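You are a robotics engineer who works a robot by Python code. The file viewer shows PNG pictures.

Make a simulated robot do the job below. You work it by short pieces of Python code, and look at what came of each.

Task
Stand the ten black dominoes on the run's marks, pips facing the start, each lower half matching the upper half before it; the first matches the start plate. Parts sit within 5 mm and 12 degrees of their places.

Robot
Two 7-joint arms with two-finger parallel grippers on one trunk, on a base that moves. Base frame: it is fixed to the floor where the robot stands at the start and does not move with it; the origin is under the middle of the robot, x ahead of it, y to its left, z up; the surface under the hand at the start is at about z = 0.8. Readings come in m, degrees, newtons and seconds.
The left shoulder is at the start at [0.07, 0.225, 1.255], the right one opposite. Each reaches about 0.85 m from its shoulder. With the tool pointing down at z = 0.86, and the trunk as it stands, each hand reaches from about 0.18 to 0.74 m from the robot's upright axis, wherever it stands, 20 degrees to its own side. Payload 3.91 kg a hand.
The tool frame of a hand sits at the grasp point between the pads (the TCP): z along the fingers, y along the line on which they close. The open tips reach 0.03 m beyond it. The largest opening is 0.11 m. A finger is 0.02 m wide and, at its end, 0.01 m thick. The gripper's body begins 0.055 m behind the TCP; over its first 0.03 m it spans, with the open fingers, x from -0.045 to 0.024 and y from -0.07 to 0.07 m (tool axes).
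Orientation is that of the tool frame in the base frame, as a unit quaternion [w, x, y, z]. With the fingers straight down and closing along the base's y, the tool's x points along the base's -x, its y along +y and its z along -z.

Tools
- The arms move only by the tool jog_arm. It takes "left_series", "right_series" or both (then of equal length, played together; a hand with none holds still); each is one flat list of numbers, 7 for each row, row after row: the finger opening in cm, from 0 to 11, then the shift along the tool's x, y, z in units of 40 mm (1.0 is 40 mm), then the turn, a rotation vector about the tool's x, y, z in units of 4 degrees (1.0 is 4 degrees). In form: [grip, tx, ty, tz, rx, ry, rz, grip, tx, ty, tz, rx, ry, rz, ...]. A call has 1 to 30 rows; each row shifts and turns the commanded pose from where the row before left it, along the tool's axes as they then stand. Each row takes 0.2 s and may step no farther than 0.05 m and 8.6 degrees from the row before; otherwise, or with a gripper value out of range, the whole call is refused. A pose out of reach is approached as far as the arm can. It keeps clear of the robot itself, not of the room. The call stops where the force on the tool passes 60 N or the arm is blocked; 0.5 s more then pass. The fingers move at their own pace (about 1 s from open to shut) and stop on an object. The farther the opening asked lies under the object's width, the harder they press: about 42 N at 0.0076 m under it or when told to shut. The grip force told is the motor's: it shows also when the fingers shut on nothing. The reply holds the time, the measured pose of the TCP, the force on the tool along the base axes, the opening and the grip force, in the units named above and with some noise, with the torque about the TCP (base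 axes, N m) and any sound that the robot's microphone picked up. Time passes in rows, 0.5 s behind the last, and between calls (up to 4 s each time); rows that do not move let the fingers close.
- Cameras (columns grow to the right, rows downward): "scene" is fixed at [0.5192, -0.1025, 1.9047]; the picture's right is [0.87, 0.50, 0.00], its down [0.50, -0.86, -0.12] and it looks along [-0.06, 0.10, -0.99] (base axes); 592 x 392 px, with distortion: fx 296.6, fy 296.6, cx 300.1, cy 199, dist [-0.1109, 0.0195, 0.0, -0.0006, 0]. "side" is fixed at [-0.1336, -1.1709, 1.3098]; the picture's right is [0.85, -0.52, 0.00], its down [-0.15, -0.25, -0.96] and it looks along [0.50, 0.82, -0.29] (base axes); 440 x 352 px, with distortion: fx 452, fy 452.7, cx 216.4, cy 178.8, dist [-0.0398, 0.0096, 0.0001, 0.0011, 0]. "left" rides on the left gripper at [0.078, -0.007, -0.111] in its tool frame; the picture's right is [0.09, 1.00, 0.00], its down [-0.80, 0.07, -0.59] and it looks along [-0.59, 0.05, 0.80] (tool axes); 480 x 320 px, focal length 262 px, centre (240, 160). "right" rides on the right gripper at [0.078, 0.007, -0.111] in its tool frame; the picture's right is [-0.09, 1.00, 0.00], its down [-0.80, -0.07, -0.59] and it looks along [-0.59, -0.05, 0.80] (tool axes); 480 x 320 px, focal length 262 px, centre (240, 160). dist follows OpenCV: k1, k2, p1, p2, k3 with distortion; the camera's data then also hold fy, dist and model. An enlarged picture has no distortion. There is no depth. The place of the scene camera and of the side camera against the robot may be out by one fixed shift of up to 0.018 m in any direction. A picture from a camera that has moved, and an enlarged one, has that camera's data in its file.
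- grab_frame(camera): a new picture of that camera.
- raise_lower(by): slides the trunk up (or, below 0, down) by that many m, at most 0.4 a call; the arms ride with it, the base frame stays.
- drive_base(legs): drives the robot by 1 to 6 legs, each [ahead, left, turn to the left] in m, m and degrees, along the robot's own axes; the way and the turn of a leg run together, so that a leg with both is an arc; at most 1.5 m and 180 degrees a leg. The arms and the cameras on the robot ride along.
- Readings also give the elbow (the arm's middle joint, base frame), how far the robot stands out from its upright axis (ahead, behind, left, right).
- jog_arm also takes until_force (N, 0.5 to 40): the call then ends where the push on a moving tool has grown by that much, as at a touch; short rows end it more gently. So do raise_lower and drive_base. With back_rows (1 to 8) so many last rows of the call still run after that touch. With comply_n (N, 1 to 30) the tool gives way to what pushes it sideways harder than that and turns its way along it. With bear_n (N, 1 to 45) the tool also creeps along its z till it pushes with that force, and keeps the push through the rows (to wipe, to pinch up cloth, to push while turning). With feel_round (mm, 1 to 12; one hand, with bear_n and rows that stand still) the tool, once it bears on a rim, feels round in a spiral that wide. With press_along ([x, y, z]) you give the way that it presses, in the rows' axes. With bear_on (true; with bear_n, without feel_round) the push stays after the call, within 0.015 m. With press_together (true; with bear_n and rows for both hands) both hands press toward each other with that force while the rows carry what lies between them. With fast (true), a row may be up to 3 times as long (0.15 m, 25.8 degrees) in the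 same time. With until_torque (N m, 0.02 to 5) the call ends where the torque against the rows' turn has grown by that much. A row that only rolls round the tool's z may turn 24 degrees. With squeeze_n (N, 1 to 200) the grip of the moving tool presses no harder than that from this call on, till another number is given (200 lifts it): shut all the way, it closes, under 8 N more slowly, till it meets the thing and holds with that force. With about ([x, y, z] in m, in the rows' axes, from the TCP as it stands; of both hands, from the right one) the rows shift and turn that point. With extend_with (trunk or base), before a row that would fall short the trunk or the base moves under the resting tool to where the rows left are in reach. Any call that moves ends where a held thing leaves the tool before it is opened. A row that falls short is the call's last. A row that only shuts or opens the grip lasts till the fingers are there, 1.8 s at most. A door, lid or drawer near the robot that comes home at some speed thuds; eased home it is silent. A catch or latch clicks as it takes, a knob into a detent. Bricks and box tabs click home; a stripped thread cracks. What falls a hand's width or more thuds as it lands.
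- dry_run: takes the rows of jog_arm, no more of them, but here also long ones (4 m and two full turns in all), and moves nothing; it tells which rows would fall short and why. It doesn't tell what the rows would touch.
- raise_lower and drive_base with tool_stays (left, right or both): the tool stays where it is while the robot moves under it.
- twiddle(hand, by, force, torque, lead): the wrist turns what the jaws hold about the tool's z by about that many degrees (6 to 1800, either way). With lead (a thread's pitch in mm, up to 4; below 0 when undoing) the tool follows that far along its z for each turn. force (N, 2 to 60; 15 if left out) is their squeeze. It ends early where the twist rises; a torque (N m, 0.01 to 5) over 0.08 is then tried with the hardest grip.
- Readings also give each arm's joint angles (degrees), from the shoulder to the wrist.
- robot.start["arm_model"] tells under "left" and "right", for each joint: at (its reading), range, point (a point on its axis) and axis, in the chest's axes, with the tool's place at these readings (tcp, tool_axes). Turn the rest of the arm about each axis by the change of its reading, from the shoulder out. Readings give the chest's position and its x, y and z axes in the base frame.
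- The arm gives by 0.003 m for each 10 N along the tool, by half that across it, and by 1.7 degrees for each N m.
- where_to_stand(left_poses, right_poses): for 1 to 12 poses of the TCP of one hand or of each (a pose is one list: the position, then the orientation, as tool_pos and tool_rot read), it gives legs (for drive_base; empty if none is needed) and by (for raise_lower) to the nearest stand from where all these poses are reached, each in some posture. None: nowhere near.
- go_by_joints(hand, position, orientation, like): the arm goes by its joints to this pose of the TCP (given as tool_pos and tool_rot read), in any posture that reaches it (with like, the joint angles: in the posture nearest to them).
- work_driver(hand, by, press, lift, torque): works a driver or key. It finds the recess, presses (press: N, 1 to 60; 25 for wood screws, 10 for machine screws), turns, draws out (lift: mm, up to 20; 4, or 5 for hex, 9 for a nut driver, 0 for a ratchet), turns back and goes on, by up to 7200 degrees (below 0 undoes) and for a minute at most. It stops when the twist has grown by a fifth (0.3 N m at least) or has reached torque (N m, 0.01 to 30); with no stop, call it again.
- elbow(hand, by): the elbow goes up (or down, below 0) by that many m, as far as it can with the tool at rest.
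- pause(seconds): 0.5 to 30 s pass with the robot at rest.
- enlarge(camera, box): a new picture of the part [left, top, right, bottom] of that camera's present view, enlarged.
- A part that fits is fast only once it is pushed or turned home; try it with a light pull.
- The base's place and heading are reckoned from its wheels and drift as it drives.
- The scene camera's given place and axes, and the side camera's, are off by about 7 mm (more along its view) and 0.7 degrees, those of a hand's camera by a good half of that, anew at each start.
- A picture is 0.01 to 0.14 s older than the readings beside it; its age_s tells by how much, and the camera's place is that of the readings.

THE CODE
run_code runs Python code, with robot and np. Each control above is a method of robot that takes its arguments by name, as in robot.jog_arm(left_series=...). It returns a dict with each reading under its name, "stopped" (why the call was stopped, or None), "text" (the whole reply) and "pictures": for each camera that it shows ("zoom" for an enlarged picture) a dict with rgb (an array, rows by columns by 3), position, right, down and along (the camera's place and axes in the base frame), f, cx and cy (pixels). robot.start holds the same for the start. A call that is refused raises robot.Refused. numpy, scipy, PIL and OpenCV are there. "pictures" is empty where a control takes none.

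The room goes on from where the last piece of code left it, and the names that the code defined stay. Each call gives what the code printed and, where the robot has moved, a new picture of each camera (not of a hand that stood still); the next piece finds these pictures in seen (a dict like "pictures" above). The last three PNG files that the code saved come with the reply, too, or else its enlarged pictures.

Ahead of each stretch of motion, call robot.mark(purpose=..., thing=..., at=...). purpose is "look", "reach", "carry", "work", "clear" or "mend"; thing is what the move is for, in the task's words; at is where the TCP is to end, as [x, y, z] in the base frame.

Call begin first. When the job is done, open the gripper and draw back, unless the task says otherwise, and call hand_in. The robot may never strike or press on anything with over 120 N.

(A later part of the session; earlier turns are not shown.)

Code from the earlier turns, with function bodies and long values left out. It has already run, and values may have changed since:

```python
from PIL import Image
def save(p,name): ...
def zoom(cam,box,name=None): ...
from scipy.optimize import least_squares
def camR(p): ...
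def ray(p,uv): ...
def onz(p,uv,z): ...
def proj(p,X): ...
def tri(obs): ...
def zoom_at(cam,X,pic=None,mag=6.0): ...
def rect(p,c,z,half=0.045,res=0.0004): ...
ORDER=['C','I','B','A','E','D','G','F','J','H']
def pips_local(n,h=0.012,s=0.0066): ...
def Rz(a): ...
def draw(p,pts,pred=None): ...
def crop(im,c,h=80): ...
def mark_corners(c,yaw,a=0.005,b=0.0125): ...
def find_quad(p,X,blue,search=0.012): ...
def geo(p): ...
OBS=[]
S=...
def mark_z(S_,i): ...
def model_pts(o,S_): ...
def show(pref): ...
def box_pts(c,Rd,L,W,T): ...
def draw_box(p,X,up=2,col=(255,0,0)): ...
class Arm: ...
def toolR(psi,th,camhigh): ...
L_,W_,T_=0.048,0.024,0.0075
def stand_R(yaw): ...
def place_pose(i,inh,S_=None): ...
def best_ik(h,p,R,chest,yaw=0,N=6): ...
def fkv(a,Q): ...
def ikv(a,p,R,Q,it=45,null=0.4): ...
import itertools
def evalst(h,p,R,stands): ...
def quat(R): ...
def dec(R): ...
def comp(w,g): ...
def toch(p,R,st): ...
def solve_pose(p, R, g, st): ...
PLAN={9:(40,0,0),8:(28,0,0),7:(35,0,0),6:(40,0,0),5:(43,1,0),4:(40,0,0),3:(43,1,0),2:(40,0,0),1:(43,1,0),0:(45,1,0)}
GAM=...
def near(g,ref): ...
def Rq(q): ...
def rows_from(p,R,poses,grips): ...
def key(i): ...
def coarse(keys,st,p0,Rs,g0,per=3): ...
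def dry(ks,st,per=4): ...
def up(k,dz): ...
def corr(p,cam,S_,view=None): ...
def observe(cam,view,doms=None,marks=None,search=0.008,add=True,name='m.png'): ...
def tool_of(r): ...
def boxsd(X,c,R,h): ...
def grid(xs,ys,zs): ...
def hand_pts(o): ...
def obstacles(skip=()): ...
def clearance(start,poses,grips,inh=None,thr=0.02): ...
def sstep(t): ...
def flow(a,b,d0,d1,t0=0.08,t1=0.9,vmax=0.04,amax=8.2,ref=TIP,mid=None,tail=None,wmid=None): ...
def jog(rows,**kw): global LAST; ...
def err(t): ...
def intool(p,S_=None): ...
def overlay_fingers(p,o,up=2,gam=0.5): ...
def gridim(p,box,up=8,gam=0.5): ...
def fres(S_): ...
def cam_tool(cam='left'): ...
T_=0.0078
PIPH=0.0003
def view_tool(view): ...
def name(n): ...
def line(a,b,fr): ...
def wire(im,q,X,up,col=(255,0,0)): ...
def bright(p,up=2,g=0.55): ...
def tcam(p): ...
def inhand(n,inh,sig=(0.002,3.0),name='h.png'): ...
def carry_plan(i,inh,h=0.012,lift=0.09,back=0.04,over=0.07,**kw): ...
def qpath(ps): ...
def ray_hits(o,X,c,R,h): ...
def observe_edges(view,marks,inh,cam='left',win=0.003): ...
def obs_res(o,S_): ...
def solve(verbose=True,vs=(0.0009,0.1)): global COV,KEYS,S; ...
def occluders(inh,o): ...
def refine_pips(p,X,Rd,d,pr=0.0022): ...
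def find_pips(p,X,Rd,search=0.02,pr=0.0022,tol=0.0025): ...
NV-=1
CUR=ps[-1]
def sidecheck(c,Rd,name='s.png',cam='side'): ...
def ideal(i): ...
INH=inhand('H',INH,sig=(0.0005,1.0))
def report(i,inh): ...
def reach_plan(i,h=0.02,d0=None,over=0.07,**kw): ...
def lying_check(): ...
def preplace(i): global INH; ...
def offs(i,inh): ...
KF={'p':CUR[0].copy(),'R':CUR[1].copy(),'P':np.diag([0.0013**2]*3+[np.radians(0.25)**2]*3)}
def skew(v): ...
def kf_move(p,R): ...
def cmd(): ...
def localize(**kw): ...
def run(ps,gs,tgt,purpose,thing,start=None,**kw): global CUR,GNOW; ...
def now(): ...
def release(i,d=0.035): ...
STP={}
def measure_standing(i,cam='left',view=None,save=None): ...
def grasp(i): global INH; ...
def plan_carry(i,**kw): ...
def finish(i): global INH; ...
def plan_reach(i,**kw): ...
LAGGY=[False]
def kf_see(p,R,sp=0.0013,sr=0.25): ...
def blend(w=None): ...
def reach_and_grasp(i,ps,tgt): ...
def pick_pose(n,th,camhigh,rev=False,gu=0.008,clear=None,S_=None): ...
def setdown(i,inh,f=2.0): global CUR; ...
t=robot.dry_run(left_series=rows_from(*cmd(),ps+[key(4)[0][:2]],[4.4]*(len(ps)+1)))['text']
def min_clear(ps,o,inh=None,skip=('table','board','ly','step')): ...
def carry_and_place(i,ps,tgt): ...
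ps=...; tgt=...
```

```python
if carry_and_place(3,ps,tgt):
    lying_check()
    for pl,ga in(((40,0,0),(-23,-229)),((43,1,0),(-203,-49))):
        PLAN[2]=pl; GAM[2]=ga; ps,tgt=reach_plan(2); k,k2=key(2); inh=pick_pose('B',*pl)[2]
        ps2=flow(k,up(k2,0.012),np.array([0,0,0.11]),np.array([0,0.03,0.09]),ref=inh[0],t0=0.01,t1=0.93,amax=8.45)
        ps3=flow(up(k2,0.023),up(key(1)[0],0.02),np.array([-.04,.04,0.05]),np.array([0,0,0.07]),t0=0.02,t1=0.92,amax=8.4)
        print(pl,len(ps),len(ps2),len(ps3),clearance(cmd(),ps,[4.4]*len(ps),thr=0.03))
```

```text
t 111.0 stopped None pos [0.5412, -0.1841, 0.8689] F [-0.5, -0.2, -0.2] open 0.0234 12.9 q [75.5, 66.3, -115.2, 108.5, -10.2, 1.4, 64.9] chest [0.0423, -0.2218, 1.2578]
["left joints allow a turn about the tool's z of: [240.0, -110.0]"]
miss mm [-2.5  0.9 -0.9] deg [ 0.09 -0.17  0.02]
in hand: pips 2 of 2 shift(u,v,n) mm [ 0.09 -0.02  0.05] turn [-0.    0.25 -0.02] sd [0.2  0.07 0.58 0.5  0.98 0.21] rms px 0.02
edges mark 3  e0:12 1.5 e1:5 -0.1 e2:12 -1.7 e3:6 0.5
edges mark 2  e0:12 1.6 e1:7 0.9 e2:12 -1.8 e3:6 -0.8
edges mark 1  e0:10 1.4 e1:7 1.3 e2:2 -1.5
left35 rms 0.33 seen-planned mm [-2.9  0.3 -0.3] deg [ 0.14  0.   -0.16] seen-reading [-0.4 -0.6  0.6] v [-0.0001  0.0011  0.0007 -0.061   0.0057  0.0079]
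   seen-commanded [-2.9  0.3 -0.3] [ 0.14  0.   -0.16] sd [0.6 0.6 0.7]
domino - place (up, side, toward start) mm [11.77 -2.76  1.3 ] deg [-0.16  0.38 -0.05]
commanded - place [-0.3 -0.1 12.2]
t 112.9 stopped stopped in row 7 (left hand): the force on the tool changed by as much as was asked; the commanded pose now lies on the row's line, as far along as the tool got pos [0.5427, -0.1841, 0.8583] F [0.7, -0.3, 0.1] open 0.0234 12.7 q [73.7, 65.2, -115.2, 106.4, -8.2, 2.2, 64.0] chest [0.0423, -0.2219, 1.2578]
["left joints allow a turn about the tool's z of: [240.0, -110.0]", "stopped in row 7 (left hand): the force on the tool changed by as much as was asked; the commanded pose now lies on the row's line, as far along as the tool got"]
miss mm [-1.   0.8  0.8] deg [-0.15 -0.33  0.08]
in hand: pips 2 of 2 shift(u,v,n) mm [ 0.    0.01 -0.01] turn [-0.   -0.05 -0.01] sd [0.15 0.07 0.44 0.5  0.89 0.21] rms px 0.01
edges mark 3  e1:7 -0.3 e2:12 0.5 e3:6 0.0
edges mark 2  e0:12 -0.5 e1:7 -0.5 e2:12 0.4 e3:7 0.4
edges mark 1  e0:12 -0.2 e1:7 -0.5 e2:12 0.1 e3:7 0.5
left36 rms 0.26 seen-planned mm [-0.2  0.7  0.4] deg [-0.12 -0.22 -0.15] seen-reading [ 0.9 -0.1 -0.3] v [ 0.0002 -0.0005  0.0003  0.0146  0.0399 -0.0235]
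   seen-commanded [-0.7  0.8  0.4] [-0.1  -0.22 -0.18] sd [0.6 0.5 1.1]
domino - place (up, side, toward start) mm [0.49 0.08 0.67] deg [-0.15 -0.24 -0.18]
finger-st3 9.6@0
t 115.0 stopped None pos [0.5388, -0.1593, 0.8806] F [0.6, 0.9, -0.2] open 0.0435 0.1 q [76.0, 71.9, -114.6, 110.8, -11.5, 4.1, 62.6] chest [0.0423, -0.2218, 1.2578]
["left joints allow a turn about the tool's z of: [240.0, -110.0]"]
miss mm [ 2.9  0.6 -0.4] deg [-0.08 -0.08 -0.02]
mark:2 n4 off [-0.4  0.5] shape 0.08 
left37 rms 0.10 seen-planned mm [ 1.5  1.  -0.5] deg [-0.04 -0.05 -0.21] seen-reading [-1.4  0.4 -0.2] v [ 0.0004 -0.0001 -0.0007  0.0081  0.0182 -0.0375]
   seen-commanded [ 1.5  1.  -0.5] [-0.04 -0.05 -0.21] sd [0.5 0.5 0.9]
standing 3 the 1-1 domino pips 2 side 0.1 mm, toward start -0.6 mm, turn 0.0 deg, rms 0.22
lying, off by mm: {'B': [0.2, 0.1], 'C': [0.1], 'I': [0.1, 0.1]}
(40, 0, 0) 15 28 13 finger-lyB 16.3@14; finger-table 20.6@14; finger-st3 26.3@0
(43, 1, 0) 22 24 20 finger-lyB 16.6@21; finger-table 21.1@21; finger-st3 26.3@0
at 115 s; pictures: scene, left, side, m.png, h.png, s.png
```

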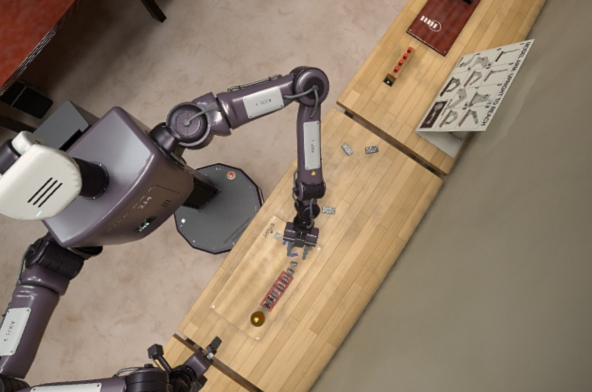

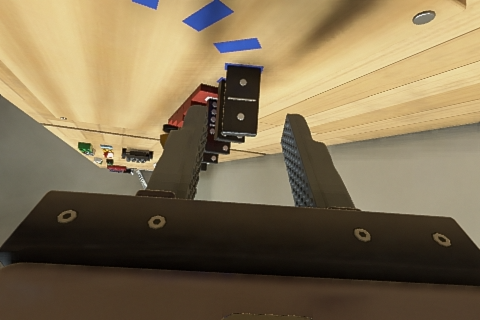

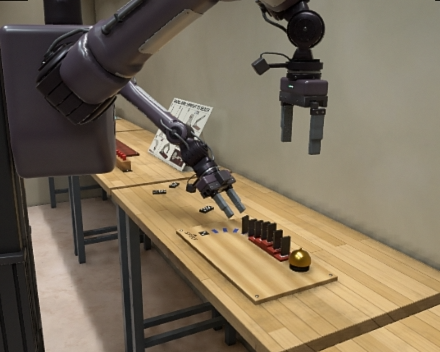

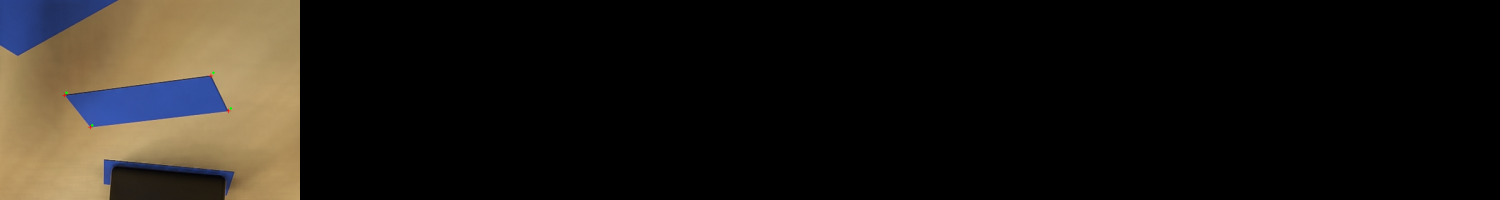

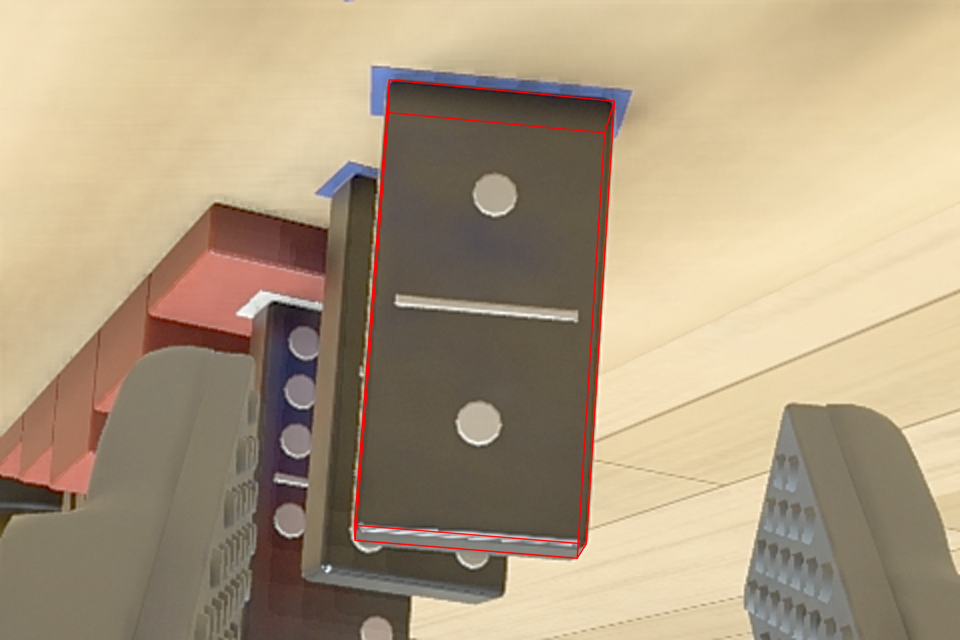

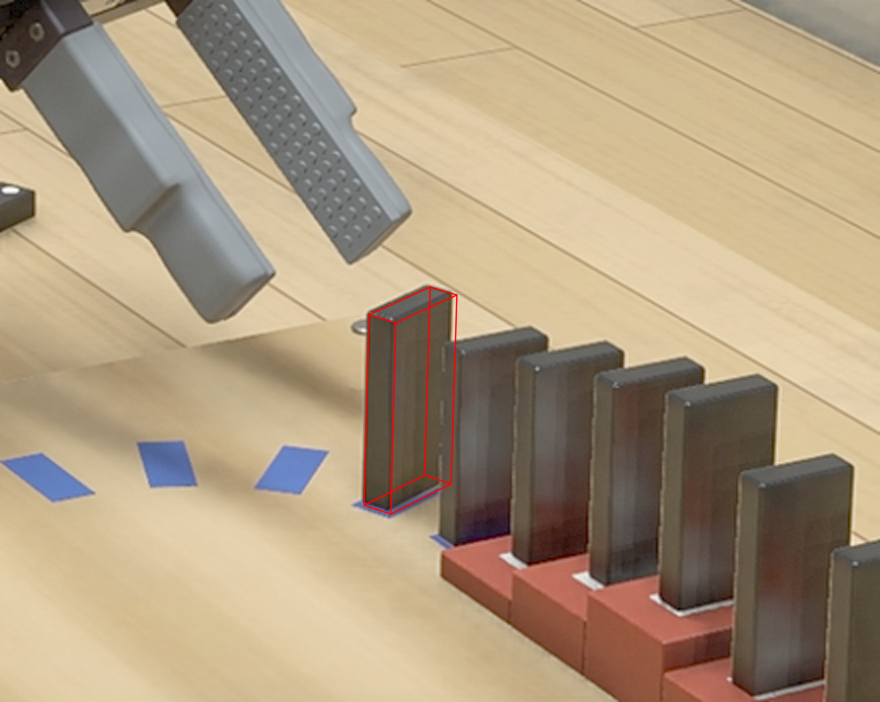

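```python
PLAN[2]=(40,0,0); GAM[2]=(-23,-229); ps,tgt=reach_plan(2)
print(clearance(cmd(),ps+[key(2)[0][:2]],[4.4]*(len(ps)+1),thr=0.04))
t=robot.dry_run(left_series=rows_from(*cmd(),ps+[key(2)[0][:2]],[4.4]*(len(ps)+1)))['text']; print(t)
if t.startswith('every') and reach_and_grasp(2,ps,tgt): ps,tgt=plan_carry(2)
```

```text
finger-table 0.6@15; finger-lyB 10.0@15; finger-st3 26.3@0
every row is in reach
t 118.9 stopped None pos [0.491, 0.2772, 0.8496] F [0.2, 0.4, 0.2] open 0.0435 0.1 q [83.5, 113.9, -128.6, 93.4, -9.3, 18.7, 66.5] chest [0.0419, -0.22, 1.2583]
["left joints allow a turn about the tool's z of: [260.0, -140.0]"]
miss mm [ 0.7  0.7 -0.8] deg [-0.14  0.12 -0.08]
dom:B n6 off [0.1 0.9] shape 0.12 
dom:C n7 off [0.2 0.9] shape 0.05 
dom:I n10 off [-0.1  0.6] shape 0.05 
left38 rms 0.05 seen-planned mm [-0.6  0.2 -0.5] deg [-0.08  0.1  -0.13] seen-reading [-1.3 -0.6  0.3] v [ 0.     -0.0011  0.0003 -0.0509 -0.0182 -0.063 ]
   seen-commanded [-0.6  0.2 -0.5] [-0.08  0.1  -0.13] sd [0.7 0.5 0.9]
to go [  0.6  -0.2 -19.5]
t 121.4 stopped None pos [0.4896, 0.2756, 0.8295] F [0.3, -0.1, 0.4] open 0.0235 12.4 q [85.4, 111.2, -134.4, 91.1, -4.7, 18.8, 67.7] chest [0.042, -0.2199, 1.2583]
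["left joints allow a turn about the tool's z of: [260.0, -150.0]"]
miss mm [-0.7 -0.9 -0.9] deg [-0.14  0.12 -0.08]
dom:C n8 off [0.5 1. ] shape 0.06 
dom:I n10 off [0.2 0.9] shape 0.09 
left39 rms 0.08 seen-planned mm [-2.4 -1.  -0.1] deg [-0.16  0.07 -0.19] seen-reading [-1.7 -0.2  0.8] v [-0.0002 -0.001   0.0004 -0.0304 -0.0331 -0.0032]
   seen-commanded [-2.6 -1.  -0.2] [-0.17  0.09 -0.21] sd [0.6 0.5 0.8]
prior shift (u,v,n) [-1.82  0.    0.09]
in hand: pips 6 of 6 shift(u,v,n) mm [-0.18 -0.1   0.24] turn [-0.22  0.07  0.17] sd [0.4  0.04 0.15 0.2  0.11 0.1 ] rms px 0.04
28 held-table 3.4@0; finger-table 4.0@0; held-board 12.0@27; held-st3 17.6@27; finger-st3 17.8@27
at place: held-board 0.0@0; held-table 11.4@0; held-st3 17.6@0; finger-board 18.3@0; finger-st3 18.9@0
every row is in reach
at 121 s; pictures: scene, left, side, m.png, h.png
```

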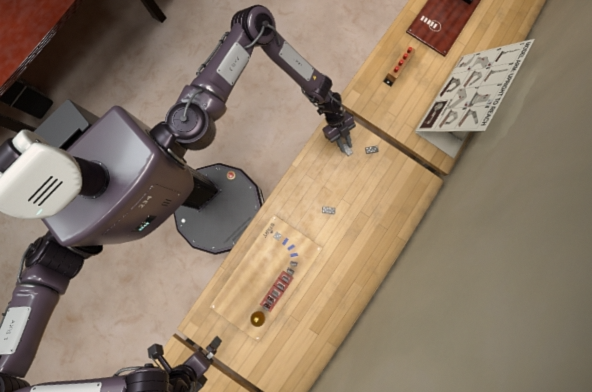

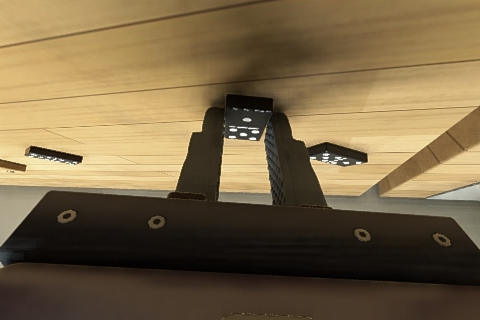

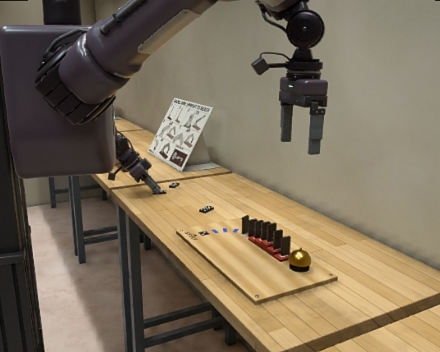

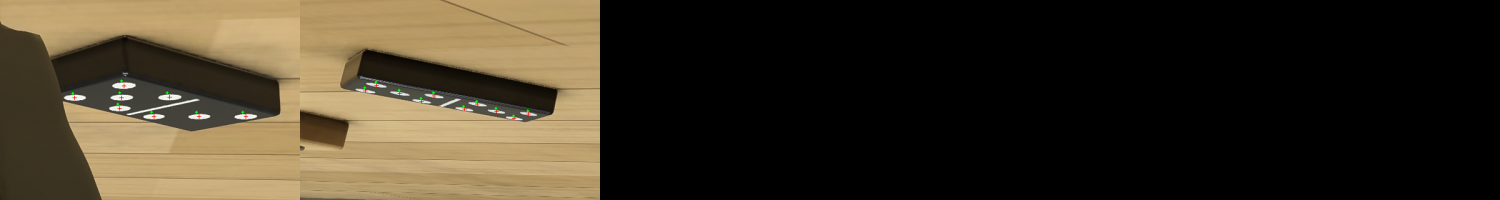

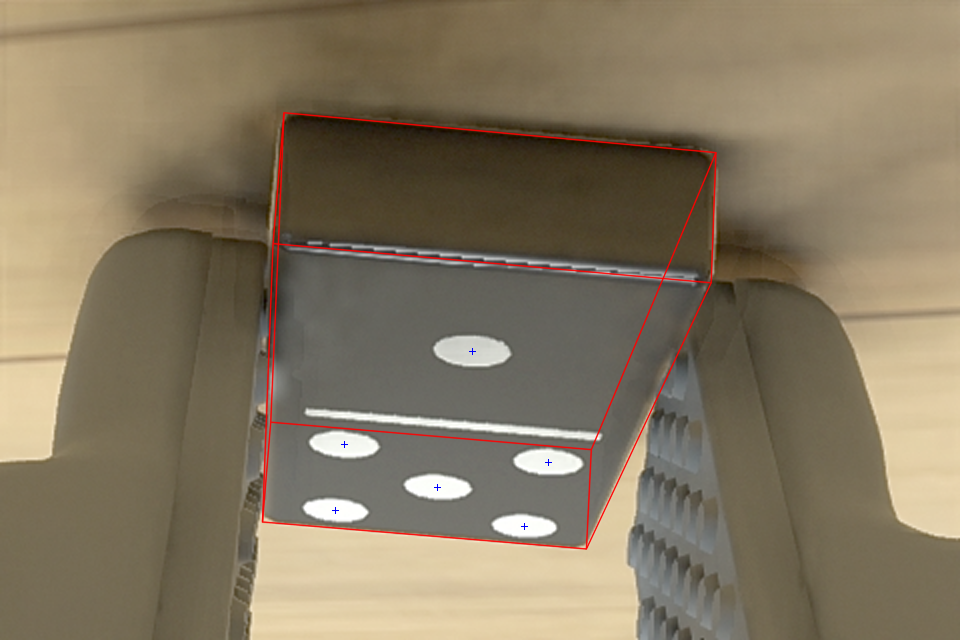

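```python
if carry_and_place(2,ps,tgt): ps,tgt=plan_reach(1); print(qpath(ps)[[0,len(ps)//2,-1]].round(0))
```

```text
t 127.4 stopped None pos [0.5203, -0.1634, 0.8709] F [-0.4, 0.3, -0.3] open 0.0235 12.4 q [57.2, 72.6, -105.2, 119.6, 4.7, -21.7, -111.8] chest [0.0417, -0.2218, 1.2582]
["left joints allow a turn about the tool's z of: [60.0, -290.0]"]
miss mm [0.5 0.6 1.9] deg [-0.1  -0.29  0.14]
in hand: pips 6 of 6 shift(u,v,n) mm [ 0.07 -0.02 -0.02] turn [-0.01  0.01  0.02] sd [0.43 0.04 0.16 0.2  0.12 0.1 ] rms px 0.05
edges mark 2  e1:4 -0.2 e2:12 0.2
edges mark 1  e0:12 -0.0 e1:7 -0.3 e2:12 0.1 e3:7 0.4
left40 rms 0.20 seen-planned mm [ 0.2 -0.7  2. ] deg [-0.01 -0.22  0.21] seen-reading [-0.3 -1.4  0.2] v [-0.0003  0.0001 -0.0004 -0.0172  0.0057  0.0504]
   seen-commanded [ 0.2 -0.8  2. ] [-0.01 -0.22  0.21] sd [0.6 0.5 0.7]
domino - place (up, side, toward start) mm [14.18 -0.19 -0.77] deg [ 0.2  -0.14 -0.14]
commanded - place [ 0.1 -0.  12.4]
t 129.8 stopped stopped in row 10 (left hand): the force on the tool changed by as much as was asked; the commanded pose now lies on the row's line, as far along as the tool got pos [0.5197, -0.1651, 0.8571] F [-0.4, -0.5, 0.5] open 0.0235 12.4 q [55.6, 71.2, -105.6, 117.5, 6.7, -21.0, -112.7] chest [0.0419, -0.2219, 1.2581]
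["left joints allow a turn about the tool's z of: [60.0, -290.0]", "stopped in row 10 (left hand): the force on the tool changed by as much as was asked; the commanded pose now lies on the row's line, as far along as the tool got"]
miss mm [-0.  -1.1  0.2] deg [-0.18 -0.07  0.19]
in hand: pips 6 of 6 shift(u,v,n) mm [ 0.01  0.   -0.  ] turn [-0.   -0.02  0.01] sd [0.36 0.03 0.14 0.2  0.11 0.1 ] rms px 0.06
edges mark 2  e1:3 0.1 e2:12 0.1
edges mark 1  e0:12 -0.1 e1:6 0.0 e2:12 0.2 e3:7 0.1
left41 rms 0.21 seen-planned mm [ 0.3 -0.5  0.7] deg [-0.07 -0.13  0.22] seen-reading [0.4 0.6 0.6] v [-0.      0.0001 -0.0009 -0.0155  0.011   0.0219]
   seen-commanded [ 0.4 -0.6  0.7] [-0.07 -0.17  0.26] sd [0.6 0.5 1.1]
domino - place (up, side, toward start) mm [ 0.8   0.06 -0.63] deg [ 0.22 -0.16 -0.04]
finger-st2 9.8@2
t 131.8 stopped None pos [0.5031, -0.1442, 0.8789] F [0.6, 0.0, -0.1] open 0.0436 0.0 q [55.8, 78.2, -105.5, 123.6, 5.9, -20.2, -114.1] chest [0.0414, -0.2217, 1.2581]
["left joints allow a turn about the tool's z of: [60.0, -290.0]"]
miss mm [ 0.6  0.  -1.7] deg [-0.13  0.    0.19]
mark:1 n4 off [-1.7 -0.3] shape 0.06 
mark:0 n4 off [-1.8 -0.4] shape 0.07 
left42 rms 0.13 seen-planned mm [-0.4  0.1 -1.1] deg [-0.05 -0.09  0.15] seen-reading [-1.   0.   0.5] v [ 0.0014  0.0003 -0.0005 -0.0127  0.0631 -0.0289]
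   seen-commanded [-0.4  0.1 -1.1] [-0.05 -0.09  0.15] sd [0.5 0.5 0.9]
no pips 2
lying, off by mm: {'C': [0.1], 'I': [0.1, 0.1]}
13 finger-lyI 16.6@12; finger-table 21.1@12; finger-st2 26.0@0
every row is in reach
[[  52.   80. -101.  125.    4.  -20. -114.    0.]
 [  47.   86.  -80.  132.  -28.  -47.  -63.    0.]
 [  39.   75.  -80.  118.  -25.  -66.  -45.    0.]]
at 132 s; pictures: scene, left, side, e.png, m.png, s.png
```

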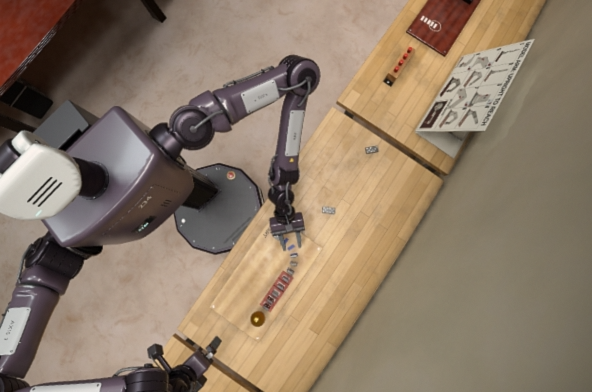

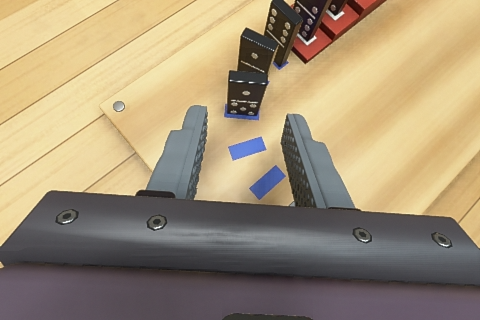

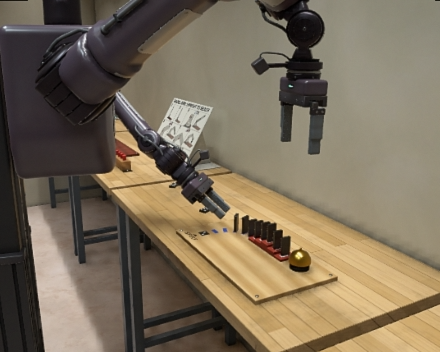

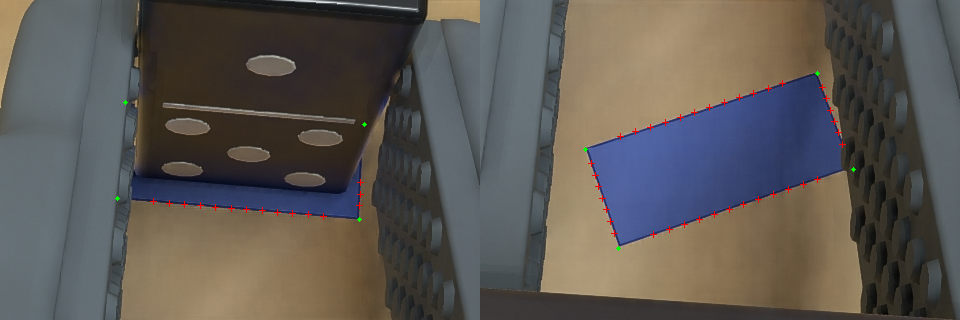

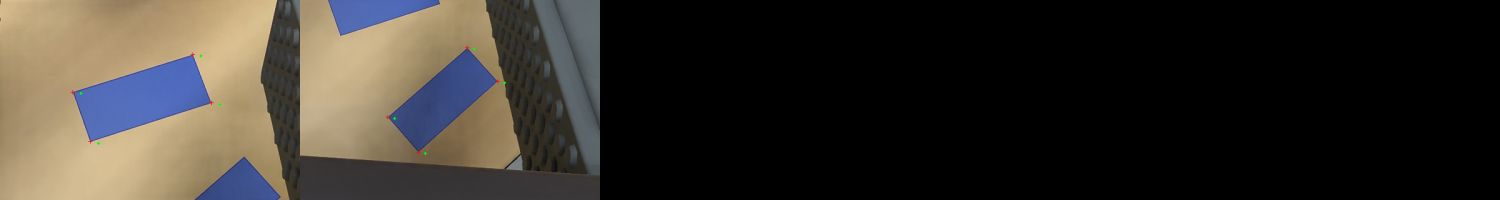

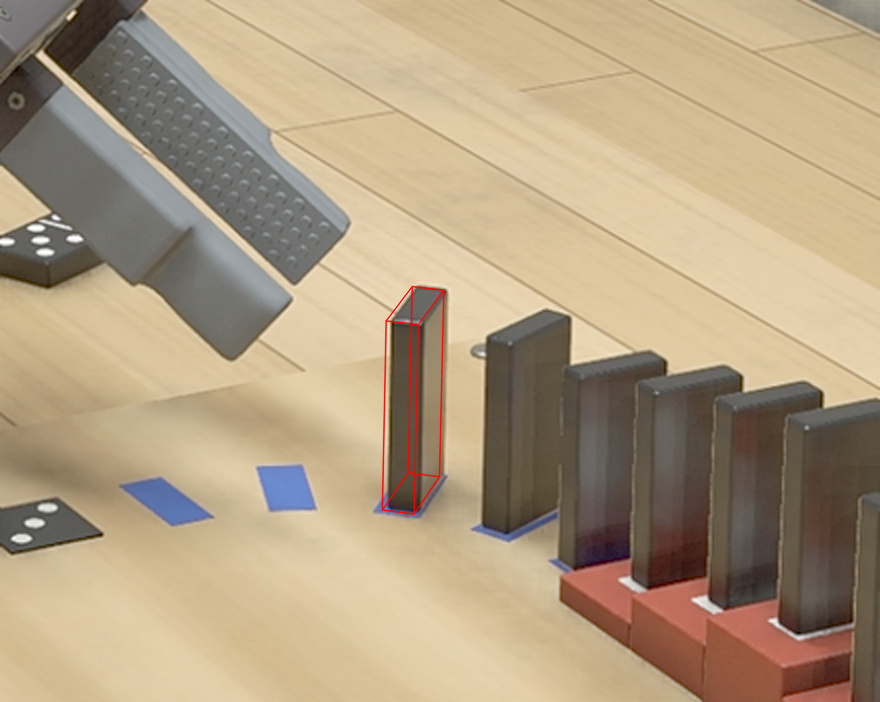

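```python
def measure_standing(i,cam='left',view=None,save=None):
    n=ORDER[i]; c0,R0_=ideal(i); view=view or 'left%d'%NV
    base=corr(robot.grab_frame(camera=cam)['pictures'][cam],cam,S,view)
    uv=proj(base,box_pts(c0+R0_[:,2]*T_/2,R0_,L_,W_,T_)); span=np.ptp(uv,axis=0)+24
    p=zoom_at(cam,c0,base,float(np.clip(min(480/span[0],320/span[1]),2,6)))
    if p is None: return
    q=corr(p,cam,S,view); PL=pips_local(n,*S['hs'])+[0,0,T_/2+PIPH]; X=c0+PL@R0_.T; best={}
    for sv,sn in itertools.product((0,-0.0015,0.0015,-0.003,0.003),(0,-0.0008,-0.0016,0.0008)):
        Xs=X+R0_[:,1]*sv+R0_[:,2]*sn; d=refine_pips(q,Xs,R0_,dict(enumerate(proj(q,Xs))))
        if len(d)>len(best): best=d
    idx=list(best); U=np.array([best[k] for k in idx])
    if not idx: print('no pips',i); return
    pose=lambda x:(c0+R0_@[0,x[0],x[1]],Rz(x[2])@R0_)
    res=lambda x:np.r_[((proj(q,pose(x)[0]+PL[idx]@pose(x)[1].T)-U)/0.4).ravel(),x[2]/2]
    s=least_squares(res,np.zeros(3),x_scale=[.001,.001,1],loss='soft_l1'); STP[i]=s.x
    print('standing',i,name(n),'pips',len(idx),'side %.1f mm, toward start %.1f mm, turn %.1f deg, rms %.2f'%(s.x[0]*1000,s.x[1]*1000,s.x[2],0.4*np.sqrt(np.mean(res(s.x)**2))))
    c,R=pose(s.x); im=bright(p); wire(im,q,box_pts(c+R[:,2]*T_/2,R,L_,W_,T_),2)
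    if save: Image.fromarray(im).save(save)
    return c,R
for j in(2,3,4): measure_standing(j)
if reach_and_grasp(1,ps,tgt): ps,tgt=plan_carry(1); print(qpath(ps)[[0,len(ps)//2,-1]].round(0))
```

```text
standing 2 the 5-1 domino pips 6 side 0.0 mm, toward start -1.3 mm, turn 0.1 deg, rms 0.15
standing 3 the 1-1 domino pips 1 side 0.3 mm, toward start 0.1 mm, turn 0.0 deg, rms 0.00
standing 4 the 1-6 domino pips 6 side -0.0 mm, toward start -0.0 mm, turn 0.0 deg, rms 0.13
t 134.9 stopped None pos [0.5454, 0.0184, 0.8494] F [-0.4, -0.6, -0.3] open 0.0436 0.1 q [58.8, 74.1, -101.1, 118.1, -28.7, -65.2, -36.5] chest [0.0426, -0.2214, 1.2608]
["left joints allow a turn about the tool's z of: [170.0, -360.0]"]
miss mm [ 0.1  0.7 -0.8] deg [0.14 0.1  0.12]
dom:I n10 off [-0.9 -0. ] shape 0.01 
left43 rms 0.02 seen-planned mm [-1.4 -0.6  0.3] deg [0.24 0.24 0.06] seen-reading [-1.4 -1.3  1.1] v [ 0.0007  0.      0.     -0.      0.0298  0.0124]
   seen-commanded [-1.2 -0.2  0.3] [0.24 0.24 0.06] sd [0.6 0.5 0.8]
to go [  1.4   0.7 -20.3]
t 137.4 stopped None pos [0.5472, 0.0172, 0.8299] F [-0.7, -0.5, 1.0] open 0.0238 11.5 q [58.4, 72.1, -104.3, 114.8, -21.6, -64.5, -40.4] chest [0.0423, -0.2214, 1.2608]
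["left joints allow a turn about the tool's z of: [160.0, -360.0]"]
miss mm [ 1.9 -0.5 -0.3] deg [-0.25  0.02  0.2 ]
nothing seen
prior shift (u,v,n) [ 0.06 -0.    0.05]
in hand: pips 10 of 10 shift(u,v,n) mm [ 2.02  0.01 -0.28] turn [ 0.02 -0.01  0.31] sd [0.09 0.04 0.3  0.43 0.4  0.09] rms px 0.05
22 held-table 3.0@0; finger-table 4.6@0; held-board 12.0@21; held-st2 17.6@21; finger-st2 18.9@21; finger-board 26.8@21
at place: held-board 0.0@0; held-table 11.4@0; finger-board 14.8@0; held-st2 17.6@0; finger-st2 19.9@0
every row is in reach
[[ 55.  73. -99. 116. -24. -65. -40.   0.]
 [ 35.  83. -71. 135. -22. -56.  37.   0.]
 [ 18.  67. -71. 126.  15. -47.  62.   0.]]
at 137 s; pictures: scene, left, side, m.png, h.png
```

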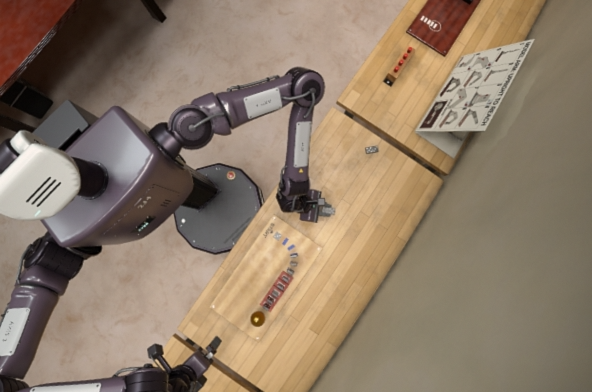

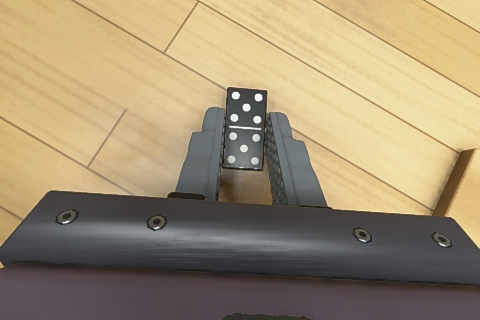

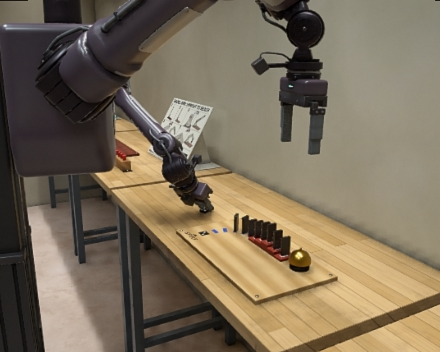

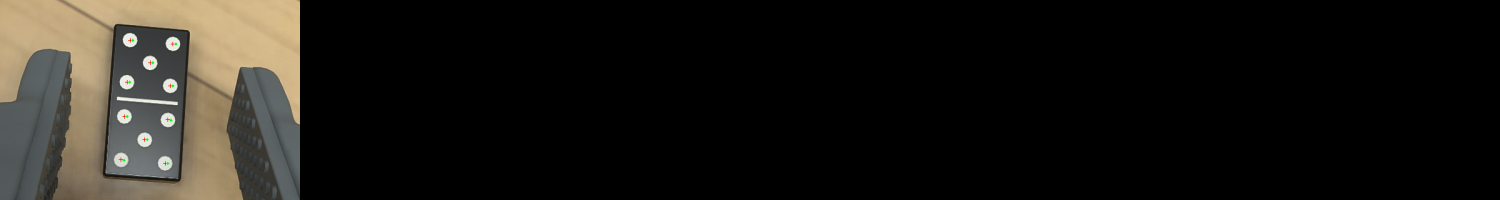

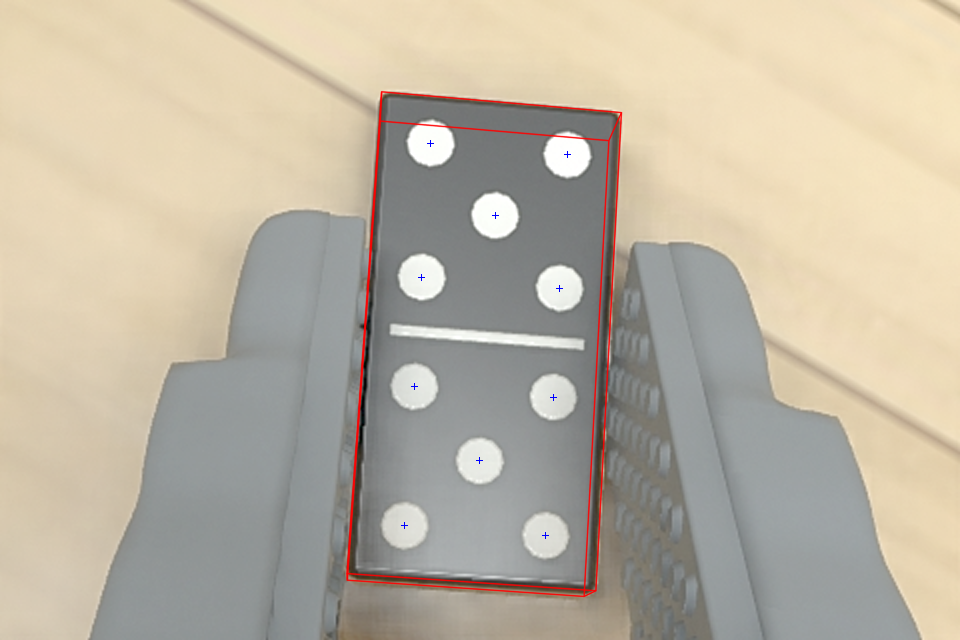

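```python
if carry_and_place(1,ps,tgt): ps,tgt=plan_reach(0); print(qpath(ps)[[0,len(ps)//2,-1]].round(0))
```

```text
t 142.2 stopped None pos [0.491, -0.1552, 0.866] F [-0.6, 0.2, 0.1] open 0.0237 11.9 q [41.1, 68.7, -96.3, 126.3, 17.5, -48.7, 69.6] chest [0.0413, -0.2217, 1.26]
["left joints allow a turn about the tool's z of: [260.0, -110.0]"]
miss mm [ 1.7 -1.2 -0.5] deg [ 0.21  0.19 -0.22]
in hand: pips 10 of 10 shift(u,v,n) mm [ 0.06 -0.01 -0.06] turn [0.01 0.36 0.  ] sd [0.11 0.04 0.34 0.43 0.57 0.09] rms px 0.05
edges mark 1  e0:12 0.5 e1:7 0.4 e2:12 -0.6 e3:7 -0.3
edges mark 0  e0:12 0.4 e1:7 0.6 e2:12 -0.6 e3:7 -0.7
left45 rms 0.29 seen-planned mm [ 0.9 -1.  -0.5] deg [ 0.18  0.2  -0.33] seen-reading [-0.7  0.2  0. ] v [-0.0004  0.0001  0.001   0.0082 -0.0441  0.0468]
   seen-commanded [-0.3 -3.7 -0.1] [ 0.18  0.2  -0.33] sd [0.6 0.6 0.8]
domino - place (up, side, toward start) mm [11.47 -0.61 -1.27] deg [-0.31  0.62 -0.07]
commanded - place [ 1.3  2.3 11.8]
t 144.2 stopped stopped in row 8 (left hand): the force on the tool changed by as much as was asked; the commanded pose now lies on the row's line, as far along as the tool got pos [0.4896, -0.1551, 0.8544] F [0.9, 0.3, -0.2] open 0.0237 11.9 q [39.7, 67.0, -97.4, 124.4, 21.8, -48.0, 67.0] chest [0.0414, -0.2217, 1.2599]
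["left joints allow a turn about the tool's z of: [260.0, -110.0]", "stopped in row 8 (left hand): the force on the tool changed by as much as was asked; the commanded pose now lies on the row's line, as far along as the tool got"]
miss mm [ 0.5 -1.2  0.2] deg [0.03 0.12 0.08]
in hand: pips 10 of 10 shift(u,v,n) mm [-0.02  0.   -0.06] turn [-0.01 -0.15 -0.02] sd [0.1  0.04 0.3  0.43 0.53 0.09] rms px 0.05
edges mark 1  e1:0 0.4 e2:12 -0.7 e3:7 -0.4
edges mark 0  e0:12 0.7 e1:7 0.7 e2:12 -0.9 e3:7 -1.1
left46 rms 0.32 seen-planned mm [-0.4 -2.3  0.5] deg [-0.08  0.03  0.01] seen-reading [-0.8 -1.1  0.4] v [-0.0004  0.0001  0.002   0.0132 -0.0285  0.0258]
   seen-commanded [-0.4 -3.   0.5] [-0.04  0.07 -0.06] sd [0.6 0.6 1.1]
domino - place (up, side, toward start) mm [ 0.57 -2.24 -0.73] deg [ 0.   -0.15  0.06]
finger-st1 8.9@2
t 146.9 stopped None pos [0.4685, -0.1441, 0.8754] F [-0.1, 0.7, -0.1] open 0.0436 0.1 q [38.4, 71.6, -98.4, 130.7, 26.0, -48.7, 62.9] chest [0.0411, -0.2216, 1.26]
["left joints allow a turn about the tool's z of: [250.0, -110.0]"]
miss mm [ 3.1 -1.8 -2.3] deg [-0.1   0.08  0.08]
mark:0 n4 off [1.2 0.2] shape 0.14 
left47 rms 0.12 seen-planned mm [ 2.1 -2.2 -2. ] deg [-0.08  0.25 -0.09] seen-reading [-1.  -0.4  0.3] v [-0.001   0.0004 -0.0011  0.0176 -0.0664  0.0043]
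   seen-commanded [ 0.5 -1.6 -0.4] [-0.08  0.25 -0.09] sd [0.5 0.5 0.9]
standing 1 the 5-5 domino pips 10 side -2.3 mm, toward start -2.4 mm, turn 0.3 deg, rms 0.30
lying, off by mm: {'C': [0.1]}
21 finger-lyC 16.6@20; finger-table 21.1@20; finger-st1 26.0@0
every row is in reach
[[ 35.  74. -95. 132.  25. -47.  63.   0.]
 [ 27. 104. -72. 131. -14. -42.  22.   0.]
 [ 15.  93. -63.  94. -15. -37. -42.   0.]]
at 147 s; pictures: scene, left, side, m.png, h.png, s.png
```

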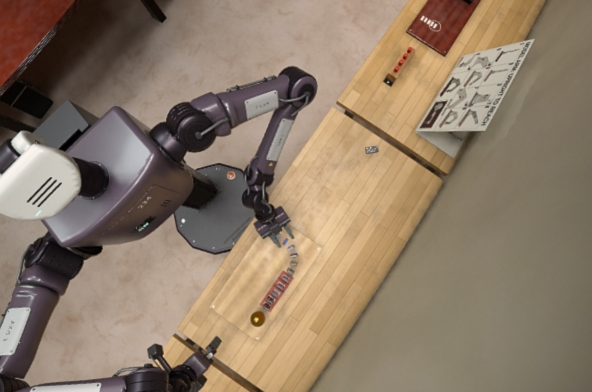

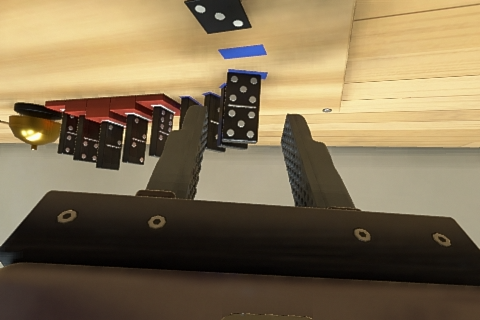

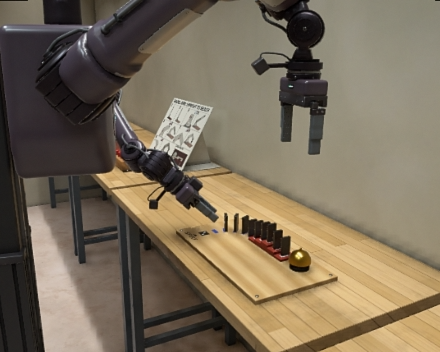

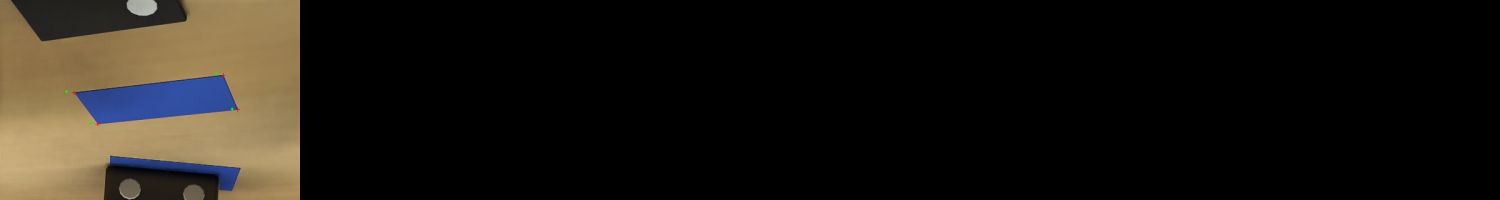

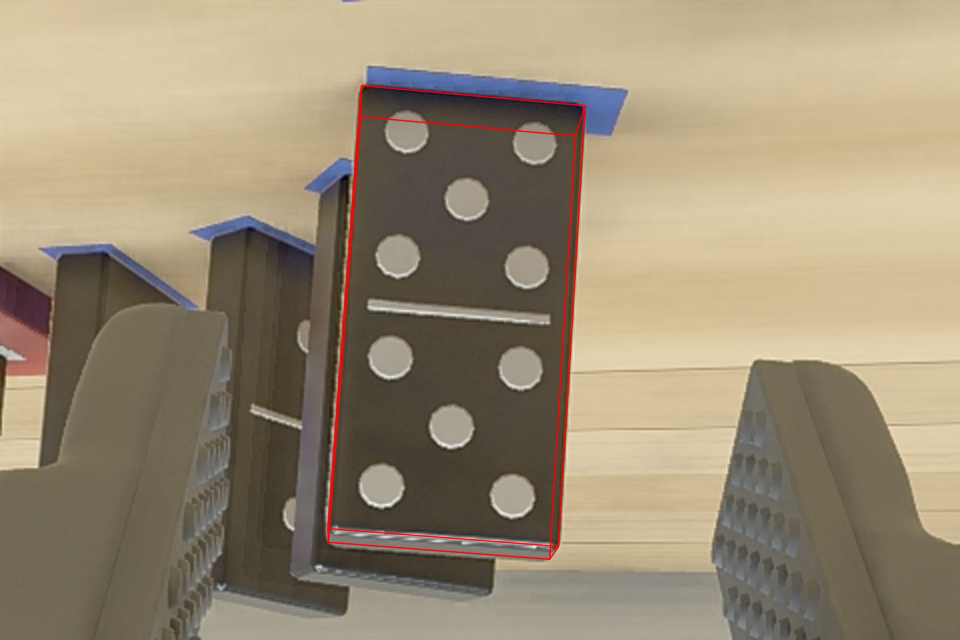

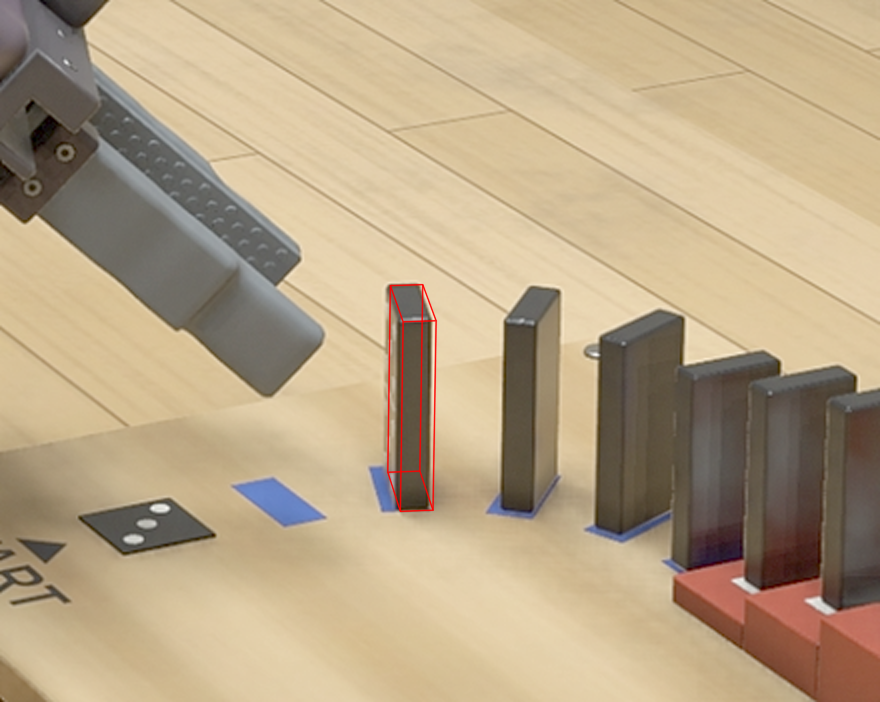

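```python
print('orthonormality error',np.abs(KF['R']@KF['R'].T-np.eye(3)).max())
def orth(R): U,_,Vt=np.linalg.svd(R); return U@Vt
_km=kf_move
def kf_move(p,R): _km(p,orth(R))
KF['R']=orth(KF['R']); print((CUR[0]-KF['p'])*1000)
KF['p']=CUR[0].copy(); KF['P'][:3,:]=0; KF['P'][:,:3]=0; KF['P'][:3,:3]=np.eye(3)*0.0013**2
ps,tgt=plan_reach(0)
k,k2=key(0); inh=pick_pose('C',*PLAN[0])[2]
ps2=flow(k,up(k2,0.012),np.array([0,0,0.11]),np.array([-0.03,0,0.09]),ref=inh[0],t0=0.01,t1=0.93,amax=8.45)
allp=ps[2::3]+[k[:2]]+ps2[1::2]+[k2[:2]]; print(len(allp),robot.dry_run(left_series=rows_from(*cmd(),allp,[4.4]*len(allp)))['text'])
print(qpath(allp)[-8:].round(0))
```

```text
orthonormality error 0.23203236175321473
[ 0.39249553 -1.30629872 -0.24729871]
lying, off by mm: {'C': [0.1]}
21 finger-lyC 16.6@20; finger-table 21.1@20; finger-st1 22.8@0
every row is in reach
20 every row is in reach
[[  33.  102.  -73.  130.  -22.  -49.   37.    0.]
 [  34.   99.  -74.  135.  -21.  -54.   54.    0.]
 [  34.   94.  -74.  138.  -20.  -59.   69.    0.]
 [  32.   86.  -76.  140.  -10.  -66.   78.    0.]
 [  54.   74. -111.  138.   27.  -72.   67.    0.]
 [  65.   54. -129.  130.   49.  -78.   73.    0.]
 [  59.   52. -124.  126.   49.  -77.   72.    0.]
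 [  56.   51. -123.  124.   52.  -76.   70.    0.]]
at 147 s; pictures: scene, side, 786_zoom.png, 788_zoom.png
```

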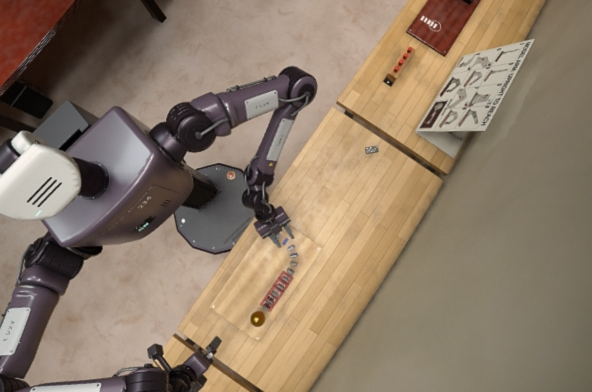

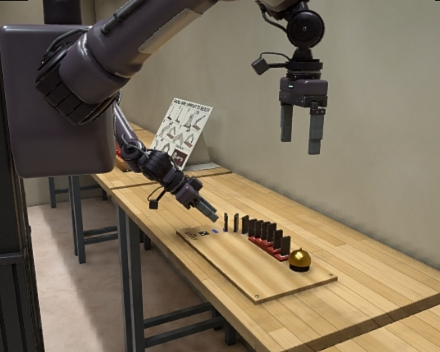

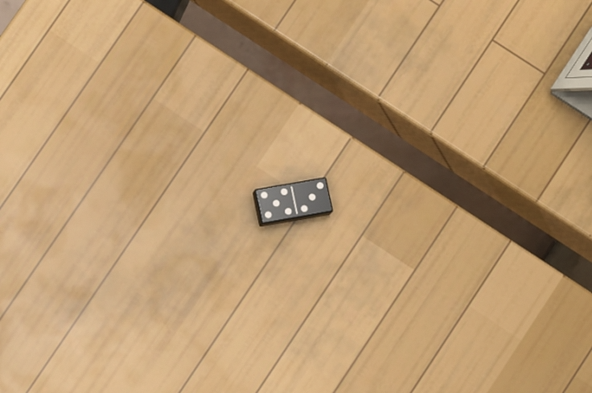

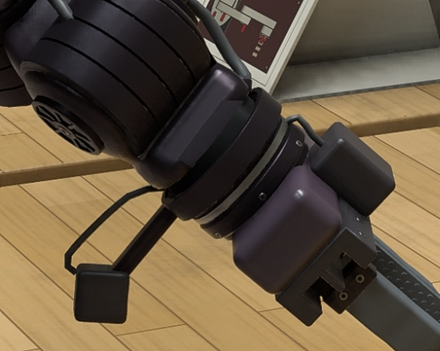

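```python
if reach_and_grasp(0,ps,tgt):
    print('orth',np.abs(KF['R']@KF['R'].T-np.eye(3)).max()); ps,tgt=plan_carry(0); print(qpath(ps)[[0,len(ps)//2,-4,-1]].round(0))
```

```text
t 152.1 stopped None pos [0.5756, 0.304, 0.8518] F [-0.1, -0.5, -0.3] open 0.0436 0.0 q [33.7, 94.2, -80.2, 95.9, -14.7, -37.4, -42.5] chest [0.0417, -0.2206, 1.2575]
["left joints allow a turn about the tool's z of: [130.0, -210.0]"]
miss mm [-0.   0.5  2.1] deg [-0.08 -0.06 -0.03]
dom:C n8 off [ 0.5 -0.8] shape 0.13 
left48 rms 0.03 seen-planned mm [-0.8  0.2  2.8] deg [0.02 0.09 0.04] seen-reading [-0.8 -0.3  0.7] v [-0.0004  0.0005  0.001  -0.0336 -0.0182 -0.0277]
   seen-commanded [-0.8  0.2  2.8] [0.02 0.09 0.04] sd [1.2 1.1 1.2]
to go [  0.8  -0.2 -22.7]
t 154.5 stopped None pos [0.5745, 0.3037, 0.8304] F [-0.6, 0.2, 0.7] open 0.0236 12.5 q [32.3, 91.0, -81.1, 92.6, -12.1, -37.2, -43.3] chest [0.0416, -0.2207, 1.2575]
["left joints allow a turn about the tool's z of: [120.0, -210.0]"]
miss mm [-1.2  0.2  0.7] deg [-0.21  0.16  0.07]
nothing seen
prior shift (u,v,n) [ 0. -0. -0.]
in hand: pips 8 of 8 shift(u,v,n) mm [-0.64  0.06 -0.31] turn [ 0.02  0.01 -0.18] sd [0.12 0.05 0.34 0.44 0.4  0.1 ] rms px 0.04
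orth 4.392918778635996e-16
22 held-table 2.5@0; finger-table 4.2@0; held-board 12.0@21; held-st1 17.8@21; finger-st1 19.2@21
at place: held-board 0.0@0; held-table 11.4@0; held-st1 17.8@0; finger-board 18.0@0; finger-st1 20.3@0
every row is in reach
[[  32.   92.  -79.   94.  -14.  -38.  -43.    0.]
 [  35.   99.  -74.  135.  -22.  -53.   55.    0.]
 [  57.   60. -123.  134.   61.  -76.   53.    0.]
 [  54.   51. -121.  126.   60.  -76.   60.    0.]]
at 155 s; pictures: scene, left, side, m.png, h.png
```

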